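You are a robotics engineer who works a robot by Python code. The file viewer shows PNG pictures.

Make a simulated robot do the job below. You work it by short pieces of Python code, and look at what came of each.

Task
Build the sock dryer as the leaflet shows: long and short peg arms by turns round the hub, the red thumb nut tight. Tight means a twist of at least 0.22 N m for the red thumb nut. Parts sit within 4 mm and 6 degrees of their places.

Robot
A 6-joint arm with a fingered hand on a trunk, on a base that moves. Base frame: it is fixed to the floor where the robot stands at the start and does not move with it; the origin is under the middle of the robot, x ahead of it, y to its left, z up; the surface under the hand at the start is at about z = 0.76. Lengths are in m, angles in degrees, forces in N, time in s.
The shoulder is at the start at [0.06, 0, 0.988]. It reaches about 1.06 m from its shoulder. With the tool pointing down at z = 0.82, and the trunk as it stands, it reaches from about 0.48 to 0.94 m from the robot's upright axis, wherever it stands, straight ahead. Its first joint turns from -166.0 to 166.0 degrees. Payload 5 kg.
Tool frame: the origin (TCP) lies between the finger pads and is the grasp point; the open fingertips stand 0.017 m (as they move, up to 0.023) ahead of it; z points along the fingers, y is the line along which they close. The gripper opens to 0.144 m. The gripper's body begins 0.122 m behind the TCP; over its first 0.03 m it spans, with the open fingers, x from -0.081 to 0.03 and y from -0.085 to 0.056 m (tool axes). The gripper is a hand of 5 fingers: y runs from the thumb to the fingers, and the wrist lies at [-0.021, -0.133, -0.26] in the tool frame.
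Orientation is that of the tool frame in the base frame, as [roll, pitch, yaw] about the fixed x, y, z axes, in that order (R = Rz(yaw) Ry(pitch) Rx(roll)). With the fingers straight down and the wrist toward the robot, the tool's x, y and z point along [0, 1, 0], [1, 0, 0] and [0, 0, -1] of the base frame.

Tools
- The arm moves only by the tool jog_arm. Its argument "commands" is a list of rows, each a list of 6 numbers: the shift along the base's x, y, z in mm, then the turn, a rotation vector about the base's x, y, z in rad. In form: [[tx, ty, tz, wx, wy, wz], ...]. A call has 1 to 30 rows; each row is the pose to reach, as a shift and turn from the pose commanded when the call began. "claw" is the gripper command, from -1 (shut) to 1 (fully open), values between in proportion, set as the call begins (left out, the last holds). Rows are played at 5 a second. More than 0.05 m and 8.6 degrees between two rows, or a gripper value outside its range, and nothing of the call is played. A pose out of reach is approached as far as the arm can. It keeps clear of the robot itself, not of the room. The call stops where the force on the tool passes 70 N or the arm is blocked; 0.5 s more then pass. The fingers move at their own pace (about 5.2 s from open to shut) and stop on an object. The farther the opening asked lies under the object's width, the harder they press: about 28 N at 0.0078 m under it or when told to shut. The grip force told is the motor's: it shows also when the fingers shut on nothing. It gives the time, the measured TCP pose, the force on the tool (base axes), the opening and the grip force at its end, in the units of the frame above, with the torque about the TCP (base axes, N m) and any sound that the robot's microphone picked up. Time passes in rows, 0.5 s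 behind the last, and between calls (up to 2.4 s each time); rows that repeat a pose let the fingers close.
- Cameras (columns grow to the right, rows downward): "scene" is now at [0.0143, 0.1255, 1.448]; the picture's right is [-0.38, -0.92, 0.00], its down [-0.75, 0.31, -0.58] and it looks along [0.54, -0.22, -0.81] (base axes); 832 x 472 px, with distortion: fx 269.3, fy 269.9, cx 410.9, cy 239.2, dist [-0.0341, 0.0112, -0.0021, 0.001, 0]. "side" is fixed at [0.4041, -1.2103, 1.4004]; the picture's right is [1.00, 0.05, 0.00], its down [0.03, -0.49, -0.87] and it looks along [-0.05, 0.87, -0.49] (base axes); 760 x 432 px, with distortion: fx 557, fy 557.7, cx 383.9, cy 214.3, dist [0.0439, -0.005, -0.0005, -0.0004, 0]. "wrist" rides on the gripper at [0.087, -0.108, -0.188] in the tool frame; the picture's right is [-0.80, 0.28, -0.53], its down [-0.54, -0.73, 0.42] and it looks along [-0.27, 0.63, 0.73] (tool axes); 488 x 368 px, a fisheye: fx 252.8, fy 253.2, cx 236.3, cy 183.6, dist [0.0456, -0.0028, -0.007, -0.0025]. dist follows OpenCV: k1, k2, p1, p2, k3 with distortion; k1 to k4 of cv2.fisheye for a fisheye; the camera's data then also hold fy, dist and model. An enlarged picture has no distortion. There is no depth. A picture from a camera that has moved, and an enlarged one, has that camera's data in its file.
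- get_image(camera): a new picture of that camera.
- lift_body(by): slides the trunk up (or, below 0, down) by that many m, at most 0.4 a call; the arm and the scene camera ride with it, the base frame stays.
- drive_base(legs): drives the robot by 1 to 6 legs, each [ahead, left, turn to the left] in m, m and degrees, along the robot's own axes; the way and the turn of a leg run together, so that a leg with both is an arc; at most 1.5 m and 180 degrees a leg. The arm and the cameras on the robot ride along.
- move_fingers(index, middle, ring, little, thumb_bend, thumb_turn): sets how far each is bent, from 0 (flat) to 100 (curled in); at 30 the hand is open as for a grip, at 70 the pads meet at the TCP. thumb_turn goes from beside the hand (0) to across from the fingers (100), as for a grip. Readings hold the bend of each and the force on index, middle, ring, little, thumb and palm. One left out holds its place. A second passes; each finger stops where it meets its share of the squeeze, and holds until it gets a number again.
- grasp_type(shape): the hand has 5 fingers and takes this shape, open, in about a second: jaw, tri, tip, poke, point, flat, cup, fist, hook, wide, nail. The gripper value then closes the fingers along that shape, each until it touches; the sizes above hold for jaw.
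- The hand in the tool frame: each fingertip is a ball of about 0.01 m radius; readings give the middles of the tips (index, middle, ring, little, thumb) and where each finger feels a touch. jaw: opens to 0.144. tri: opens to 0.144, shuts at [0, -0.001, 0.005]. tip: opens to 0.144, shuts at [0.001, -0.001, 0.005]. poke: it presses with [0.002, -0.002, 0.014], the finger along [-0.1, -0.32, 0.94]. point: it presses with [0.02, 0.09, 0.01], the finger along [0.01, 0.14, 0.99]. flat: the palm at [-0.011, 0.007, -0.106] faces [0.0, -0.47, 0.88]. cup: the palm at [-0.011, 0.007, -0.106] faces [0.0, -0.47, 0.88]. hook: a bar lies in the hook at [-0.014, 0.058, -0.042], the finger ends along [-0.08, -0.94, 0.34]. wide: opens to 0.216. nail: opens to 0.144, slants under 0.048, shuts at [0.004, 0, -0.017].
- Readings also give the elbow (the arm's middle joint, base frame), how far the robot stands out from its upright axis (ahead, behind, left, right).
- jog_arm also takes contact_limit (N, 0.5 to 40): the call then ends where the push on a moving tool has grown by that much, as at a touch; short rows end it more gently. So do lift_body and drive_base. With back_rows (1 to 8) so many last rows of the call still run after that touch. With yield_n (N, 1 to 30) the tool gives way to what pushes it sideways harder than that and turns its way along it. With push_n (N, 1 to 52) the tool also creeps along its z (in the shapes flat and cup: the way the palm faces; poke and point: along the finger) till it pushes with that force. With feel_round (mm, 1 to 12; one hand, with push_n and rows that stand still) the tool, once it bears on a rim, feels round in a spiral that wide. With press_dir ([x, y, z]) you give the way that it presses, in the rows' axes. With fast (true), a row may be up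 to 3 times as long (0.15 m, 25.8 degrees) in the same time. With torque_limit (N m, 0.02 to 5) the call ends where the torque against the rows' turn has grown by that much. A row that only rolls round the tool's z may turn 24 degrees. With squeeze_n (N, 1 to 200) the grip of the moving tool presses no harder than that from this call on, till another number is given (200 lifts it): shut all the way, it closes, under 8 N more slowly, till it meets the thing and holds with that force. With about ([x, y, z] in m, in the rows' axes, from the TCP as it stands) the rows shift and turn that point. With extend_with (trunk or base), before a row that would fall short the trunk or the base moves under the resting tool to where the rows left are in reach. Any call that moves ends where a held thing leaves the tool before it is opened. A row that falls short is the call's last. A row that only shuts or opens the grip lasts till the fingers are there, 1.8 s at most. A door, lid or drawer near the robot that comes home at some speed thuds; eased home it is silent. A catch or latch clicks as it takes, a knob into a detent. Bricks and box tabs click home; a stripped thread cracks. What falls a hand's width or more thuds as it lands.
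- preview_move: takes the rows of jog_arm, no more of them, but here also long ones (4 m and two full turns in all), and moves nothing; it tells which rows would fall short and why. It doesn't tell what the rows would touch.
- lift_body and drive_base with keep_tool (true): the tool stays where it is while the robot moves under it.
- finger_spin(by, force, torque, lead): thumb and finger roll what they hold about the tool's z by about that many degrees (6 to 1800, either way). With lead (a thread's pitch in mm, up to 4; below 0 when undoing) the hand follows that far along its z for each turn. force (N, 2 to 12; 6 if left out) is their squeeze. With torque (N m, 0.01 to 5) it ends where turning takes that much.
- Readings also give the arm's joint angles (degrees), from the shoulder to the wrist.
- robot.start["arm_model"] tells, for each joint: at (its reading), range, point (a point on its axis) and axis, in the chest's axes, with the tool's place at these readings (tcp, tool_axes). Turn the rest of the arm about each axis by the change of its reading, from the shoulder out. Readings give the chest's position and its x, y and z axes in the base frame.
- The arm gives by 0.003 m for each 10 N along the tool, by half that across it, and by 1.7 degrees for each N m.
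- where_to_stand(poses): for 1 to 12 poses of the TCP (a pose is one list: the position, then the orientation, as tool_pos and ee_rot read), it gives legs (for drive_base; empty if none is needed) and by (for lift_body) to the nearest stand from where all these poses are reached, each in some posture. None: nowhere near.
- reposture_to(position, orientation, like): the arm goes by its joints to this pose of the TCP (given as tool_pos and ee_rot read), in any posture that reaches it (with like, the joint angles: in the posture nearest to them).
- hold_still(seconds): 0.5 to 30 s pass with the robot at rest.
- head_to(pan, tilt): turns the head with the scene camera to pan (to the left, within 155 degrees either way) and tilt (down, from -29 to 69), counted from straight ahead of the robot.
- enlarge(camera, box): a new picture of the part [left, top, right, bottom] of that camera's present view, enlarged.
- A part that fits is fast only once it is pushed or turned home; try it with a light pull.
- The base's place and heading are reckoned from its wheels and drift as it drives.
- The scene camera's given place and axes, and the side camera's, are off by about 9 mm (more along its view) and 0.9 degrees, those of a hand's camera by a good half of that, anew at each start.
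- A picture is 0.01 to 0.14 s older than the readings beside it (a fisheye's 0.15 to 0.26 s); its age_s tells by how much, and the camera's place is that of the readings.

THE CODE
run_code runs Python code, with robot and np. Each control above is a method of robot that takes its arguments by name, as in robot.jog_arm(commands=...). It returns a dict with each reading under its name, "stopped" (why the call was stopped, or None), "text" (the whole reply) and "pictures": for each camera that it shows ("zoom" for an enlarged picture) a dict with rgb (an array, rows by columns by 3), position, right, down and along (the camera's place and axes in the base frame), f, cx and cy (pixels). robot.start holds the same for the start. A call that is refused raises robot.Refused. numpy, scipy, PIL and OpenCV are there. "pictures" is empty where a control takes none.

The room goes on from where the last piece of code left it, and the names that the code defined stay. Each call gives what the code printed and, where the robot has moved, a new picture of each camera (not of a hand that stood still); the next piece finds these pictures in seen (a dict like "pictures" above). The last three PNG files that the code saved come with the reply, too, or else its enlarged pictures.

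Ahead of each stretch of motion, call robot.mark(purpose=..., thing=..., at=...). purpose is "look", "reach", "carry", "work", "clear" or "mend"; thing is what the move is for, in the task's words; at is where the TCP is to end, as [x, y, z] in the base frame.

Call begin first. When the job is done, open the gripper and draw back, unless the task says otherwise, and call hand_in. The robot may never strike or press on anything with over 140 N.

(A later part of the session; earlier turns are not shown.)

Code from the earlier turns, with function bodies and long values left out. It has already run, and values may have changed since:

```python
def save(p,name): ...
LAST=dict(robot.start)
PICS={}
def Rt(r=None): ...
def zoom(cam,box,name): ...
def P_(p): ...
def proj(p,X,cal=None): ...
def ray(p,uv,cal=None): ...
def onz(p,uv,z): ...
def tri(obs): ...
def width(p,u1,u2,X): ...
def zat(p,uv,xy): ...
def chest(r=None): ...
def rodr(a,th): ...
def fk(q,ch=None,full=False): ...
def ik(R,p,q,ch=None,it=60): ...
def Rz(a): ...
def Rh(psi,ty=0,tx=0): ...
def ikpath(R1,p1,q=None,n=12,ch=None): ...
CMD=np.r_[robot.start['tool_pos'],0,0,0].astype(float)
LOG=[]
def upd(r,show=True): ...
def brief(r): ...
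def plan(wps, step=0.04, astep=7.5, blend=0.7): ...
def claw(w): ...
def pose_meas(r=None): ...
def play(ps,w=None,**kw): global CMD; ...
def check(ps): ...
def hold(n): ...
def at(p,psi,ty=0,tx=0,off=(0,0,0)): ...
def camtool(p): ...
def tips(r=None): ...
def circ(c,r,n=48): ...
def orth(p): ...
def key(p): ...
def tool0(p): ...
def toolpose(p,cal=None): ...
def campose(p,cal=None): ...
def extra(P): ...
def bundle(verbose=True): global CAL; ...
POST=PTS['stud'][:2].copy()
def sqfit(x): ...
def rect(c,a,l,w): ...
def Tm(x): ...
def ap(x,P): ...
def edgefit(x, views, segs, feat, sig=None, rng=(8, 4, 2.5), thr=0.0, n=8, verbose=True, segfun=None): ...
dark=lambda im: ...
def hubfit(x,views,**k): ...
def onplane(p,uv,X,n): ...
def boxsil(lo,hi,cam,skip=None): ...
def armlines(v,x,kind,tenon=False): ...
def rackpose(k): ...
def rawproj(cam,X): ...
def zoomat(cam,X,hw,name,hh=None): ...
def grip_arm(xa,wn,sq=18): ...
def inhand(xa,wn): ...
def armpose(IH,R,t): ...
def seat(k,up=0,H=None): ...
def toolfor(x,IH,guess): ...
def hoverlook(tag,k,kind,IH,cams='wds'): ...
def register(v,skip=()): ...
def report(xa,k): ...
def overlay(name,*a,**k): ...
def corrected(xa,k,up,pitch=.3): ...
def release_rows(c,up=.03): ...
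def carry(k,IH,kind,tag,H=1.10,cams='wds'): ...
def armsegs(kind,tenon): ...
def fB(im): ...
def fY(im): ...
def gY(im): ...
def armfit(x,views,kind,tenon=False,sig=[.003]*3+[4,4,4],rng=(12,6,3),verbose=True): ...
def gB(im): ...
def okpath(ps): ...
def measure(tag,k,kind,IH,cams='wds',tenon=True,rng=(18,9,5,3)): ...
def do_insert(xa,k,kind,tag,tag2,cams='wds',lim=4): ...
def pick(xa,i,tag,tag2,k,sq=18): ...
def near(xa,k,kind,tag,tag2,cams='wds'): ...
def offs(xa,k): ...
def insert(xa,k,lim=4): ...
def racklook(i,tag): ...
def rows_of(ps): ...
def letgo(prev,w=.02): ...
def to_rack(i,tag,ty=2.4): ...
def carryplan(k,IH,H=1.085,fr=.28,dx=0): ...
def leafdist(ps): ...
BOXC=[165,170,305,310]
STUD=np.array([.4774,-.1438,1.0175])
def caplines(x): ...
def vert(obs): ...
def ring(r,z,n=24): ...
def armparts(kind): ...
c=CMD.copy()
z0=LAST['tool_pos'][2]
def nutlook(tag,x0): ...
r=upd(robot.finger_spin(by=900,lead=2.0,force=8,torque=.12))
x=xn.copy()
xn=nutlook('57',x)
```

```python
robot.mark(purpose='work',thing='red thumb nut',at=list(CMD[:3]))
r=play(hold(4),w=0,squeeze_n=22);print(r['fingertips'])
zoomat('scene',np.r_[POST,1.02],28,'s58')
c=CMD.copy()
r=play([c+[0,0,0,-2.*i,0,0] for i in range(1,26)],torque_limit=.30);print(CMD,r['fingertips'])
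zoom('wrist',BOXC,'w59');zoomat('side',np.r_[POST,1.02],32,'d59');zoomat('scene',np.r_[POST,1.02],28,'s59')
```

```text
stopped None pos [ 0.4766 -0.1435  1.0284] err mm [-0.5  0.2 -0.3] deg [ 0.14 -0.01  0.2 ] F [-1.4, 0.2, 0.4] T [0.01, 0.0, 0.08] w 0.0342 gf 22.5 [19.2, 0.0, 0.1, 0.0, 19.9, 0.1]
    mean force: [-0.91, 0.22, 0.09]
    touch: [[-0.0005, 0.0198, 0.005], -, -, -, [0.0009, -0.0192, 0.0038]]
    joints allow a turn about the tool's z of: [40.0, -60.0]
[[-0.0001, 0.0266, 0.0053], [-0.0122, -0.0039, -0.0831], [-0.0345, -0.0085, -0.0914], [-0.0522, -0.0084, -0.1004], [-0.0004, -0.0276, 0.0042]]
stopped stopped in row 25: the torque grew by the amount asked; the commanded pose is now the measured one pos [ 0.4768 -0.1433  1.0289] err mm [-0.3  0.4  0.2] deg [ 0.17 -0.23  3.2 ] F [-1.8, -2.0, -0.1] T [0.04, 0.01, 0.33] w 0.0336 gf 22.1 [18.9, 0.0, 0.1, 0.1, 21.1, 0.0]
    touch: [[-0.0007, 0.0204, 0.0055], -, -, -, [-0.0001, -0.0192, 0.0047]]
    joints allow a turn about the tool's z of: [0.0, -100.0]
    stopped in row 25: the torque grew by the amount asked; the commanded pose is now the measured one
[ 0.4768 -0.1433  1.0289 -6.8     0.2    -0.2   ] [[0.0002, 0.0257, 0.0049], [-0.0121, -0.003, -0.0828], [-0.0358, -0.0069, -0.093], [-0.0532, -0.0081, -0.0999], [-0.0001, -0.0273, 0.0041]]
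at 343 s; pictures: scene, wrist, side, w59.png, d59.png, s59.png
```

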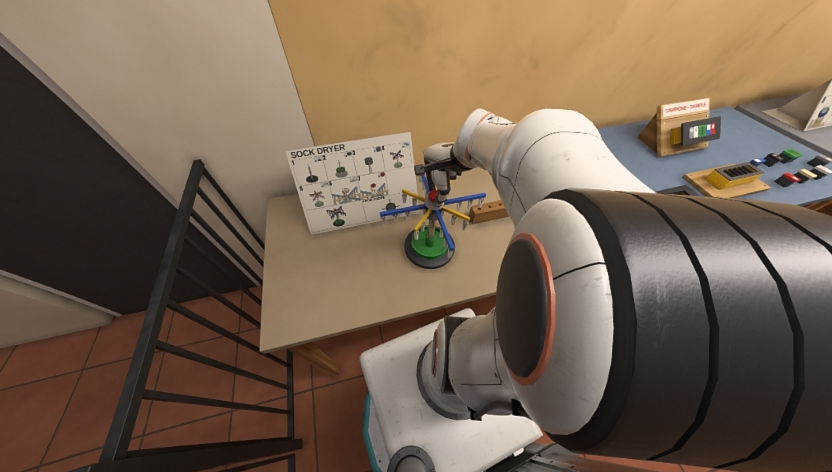

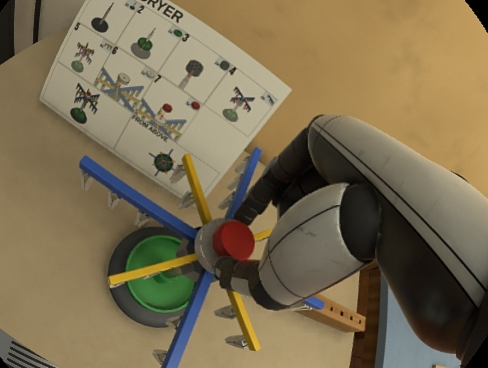

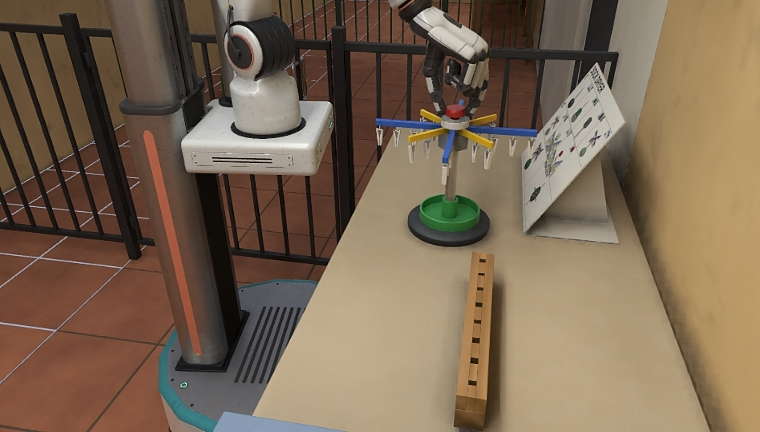

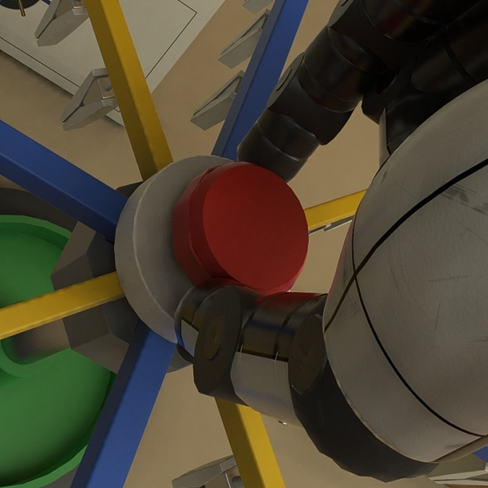

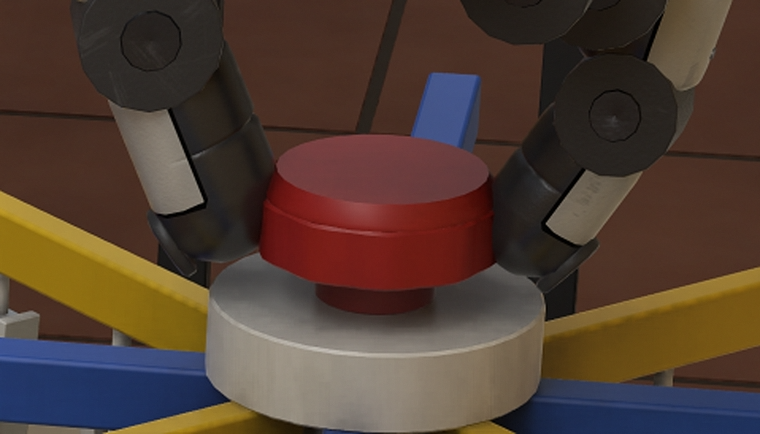

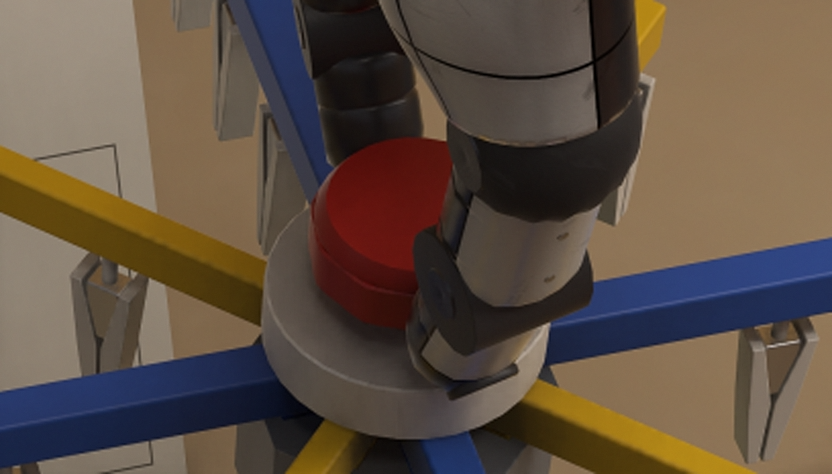

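```python
c=CMD.copy();e=np.r_[.47,-.27,1.16,c[3],0,0]
robot.mark(purpose='clear',thing='red thumb nut',at=list(e[:3]))
ps=np.vstack([[c,c],plan([(c+[0,0,.01,0,0,0],.006),(c+[0,0,.07,0,0,0],.02),e],step=.03)]);check(ps);assert okpath(ps)
r=play(ps,w=.144)
zoomat('side',np.r_[POST,.985],88,'d60');zoomat('scene',np.r_[POST,.96],85,'s60');zoom('side',[330,95,600,255],'d60b')
for k in range(8):
    kind='BY'[k%2];x=seat(k);x[4]=.5
    a=armfit(x,['d60','s60'],kind,False,sig=[.001]*3+[1,2,3],rng=(10,6,3),verbose=False);print(k,kind,((a-seat(k))*[1000,1000,1000,1,1,1]).round(1))
zoom('side',[490,55,640,250],'d60_leaf')
save(PICS['s60']['rgb'],'a.png');save(PICS['d60b']['rgb'],'b.png');save(np.vstack([PICS['d0_leaf']['rgb'],PICS['d60_leaf']['rgb']]),'c.png')
print([l for _,q in LOG for l in q['text'].split('\n') if any(w in l.lower() for w in('sound','thud','crack','click','heard'))])
```

```text
14 rows ok True max dq [4. 2. 0. 4. 3. 3. 5.] end [ 45. -10.   0. 111.  12.  60. -67.]
every row is in reach
stopped None pos [ 0.4698 -0.2718  1.1589] err mm [-0.2 -1.8 -1.1] deg [-0.01 -0.1  -0.6 ] F [0.0, -1.5, -0.1] T [0.0, -0.01, -0.02] w 0.144 gf 0.1 [0.0, 0.0, 0.0, 0.1, 0.0, 0.1]
    joints allow a turn about the tool's z of: [170.0, -80.0]
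0 B [-0.4 -0.4 -0.1 -0.6 -0.3 -0.7]
1 Y [ 0.3 -0.4  0.2 -0.1 -0.2 -0.5]
2 B [ 0.2  0.3  0.3 -0.1 -0.2 -0.5]
3 Y [-0.6  1.  -0.5 -0.6 -0.3 -0.4]
4 B [-1.2  0.6 -0.1  0.8  0.  -0.6]
5 Y [-1.1 -0.9  0.2 -0.  -0.  -0.7]
6 B [-0.6 -0.3  0.9 -0.2 -0.1 -0.7]
7 Y [-0.5 -0.  -0.3  0.4 -0.2 -0.6]
[]
at 348 s; pictures: scene, wrist, side, a.png, b.png, c.png
```

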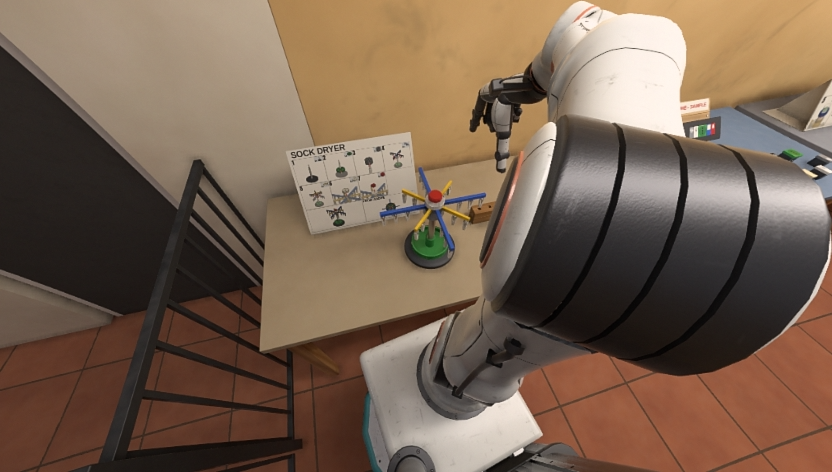

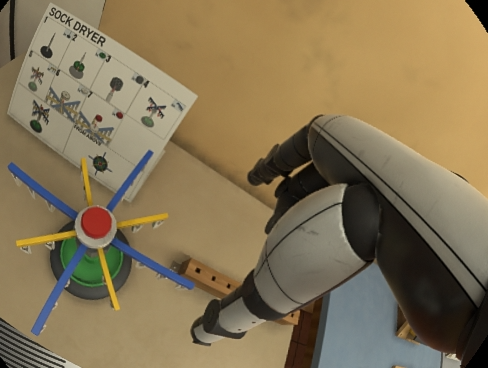

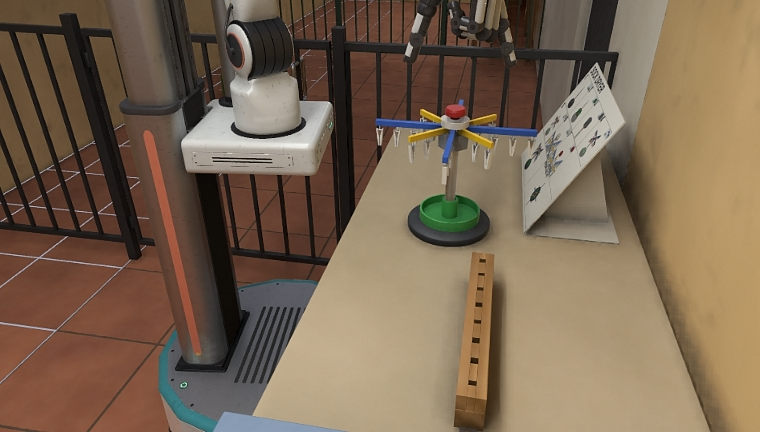

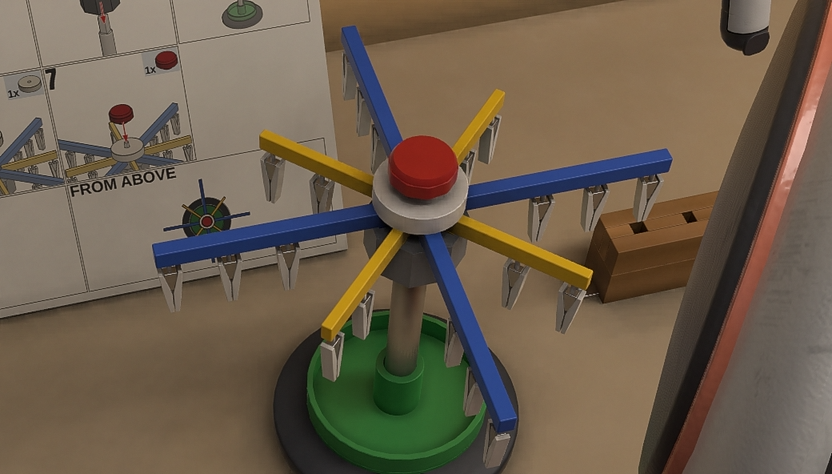

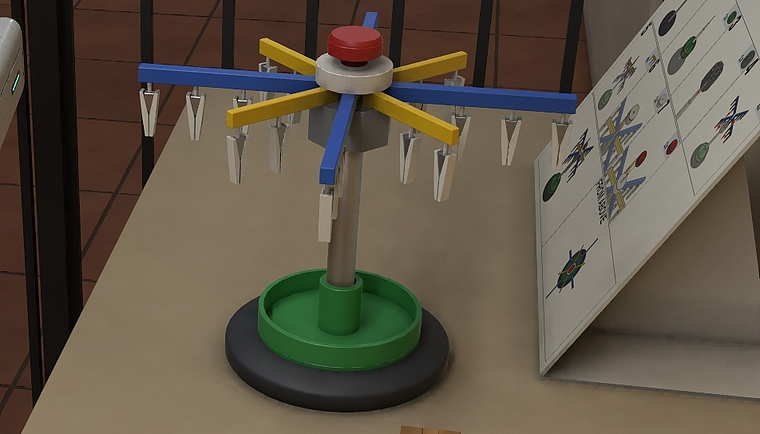

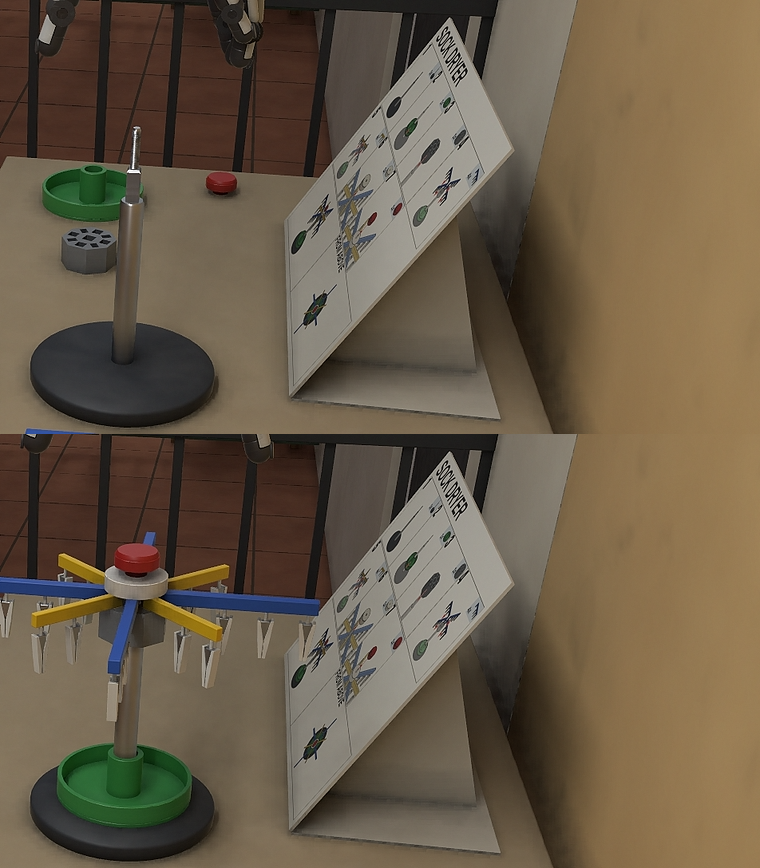

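Request:
hand_in()

```text
Handed in.
```

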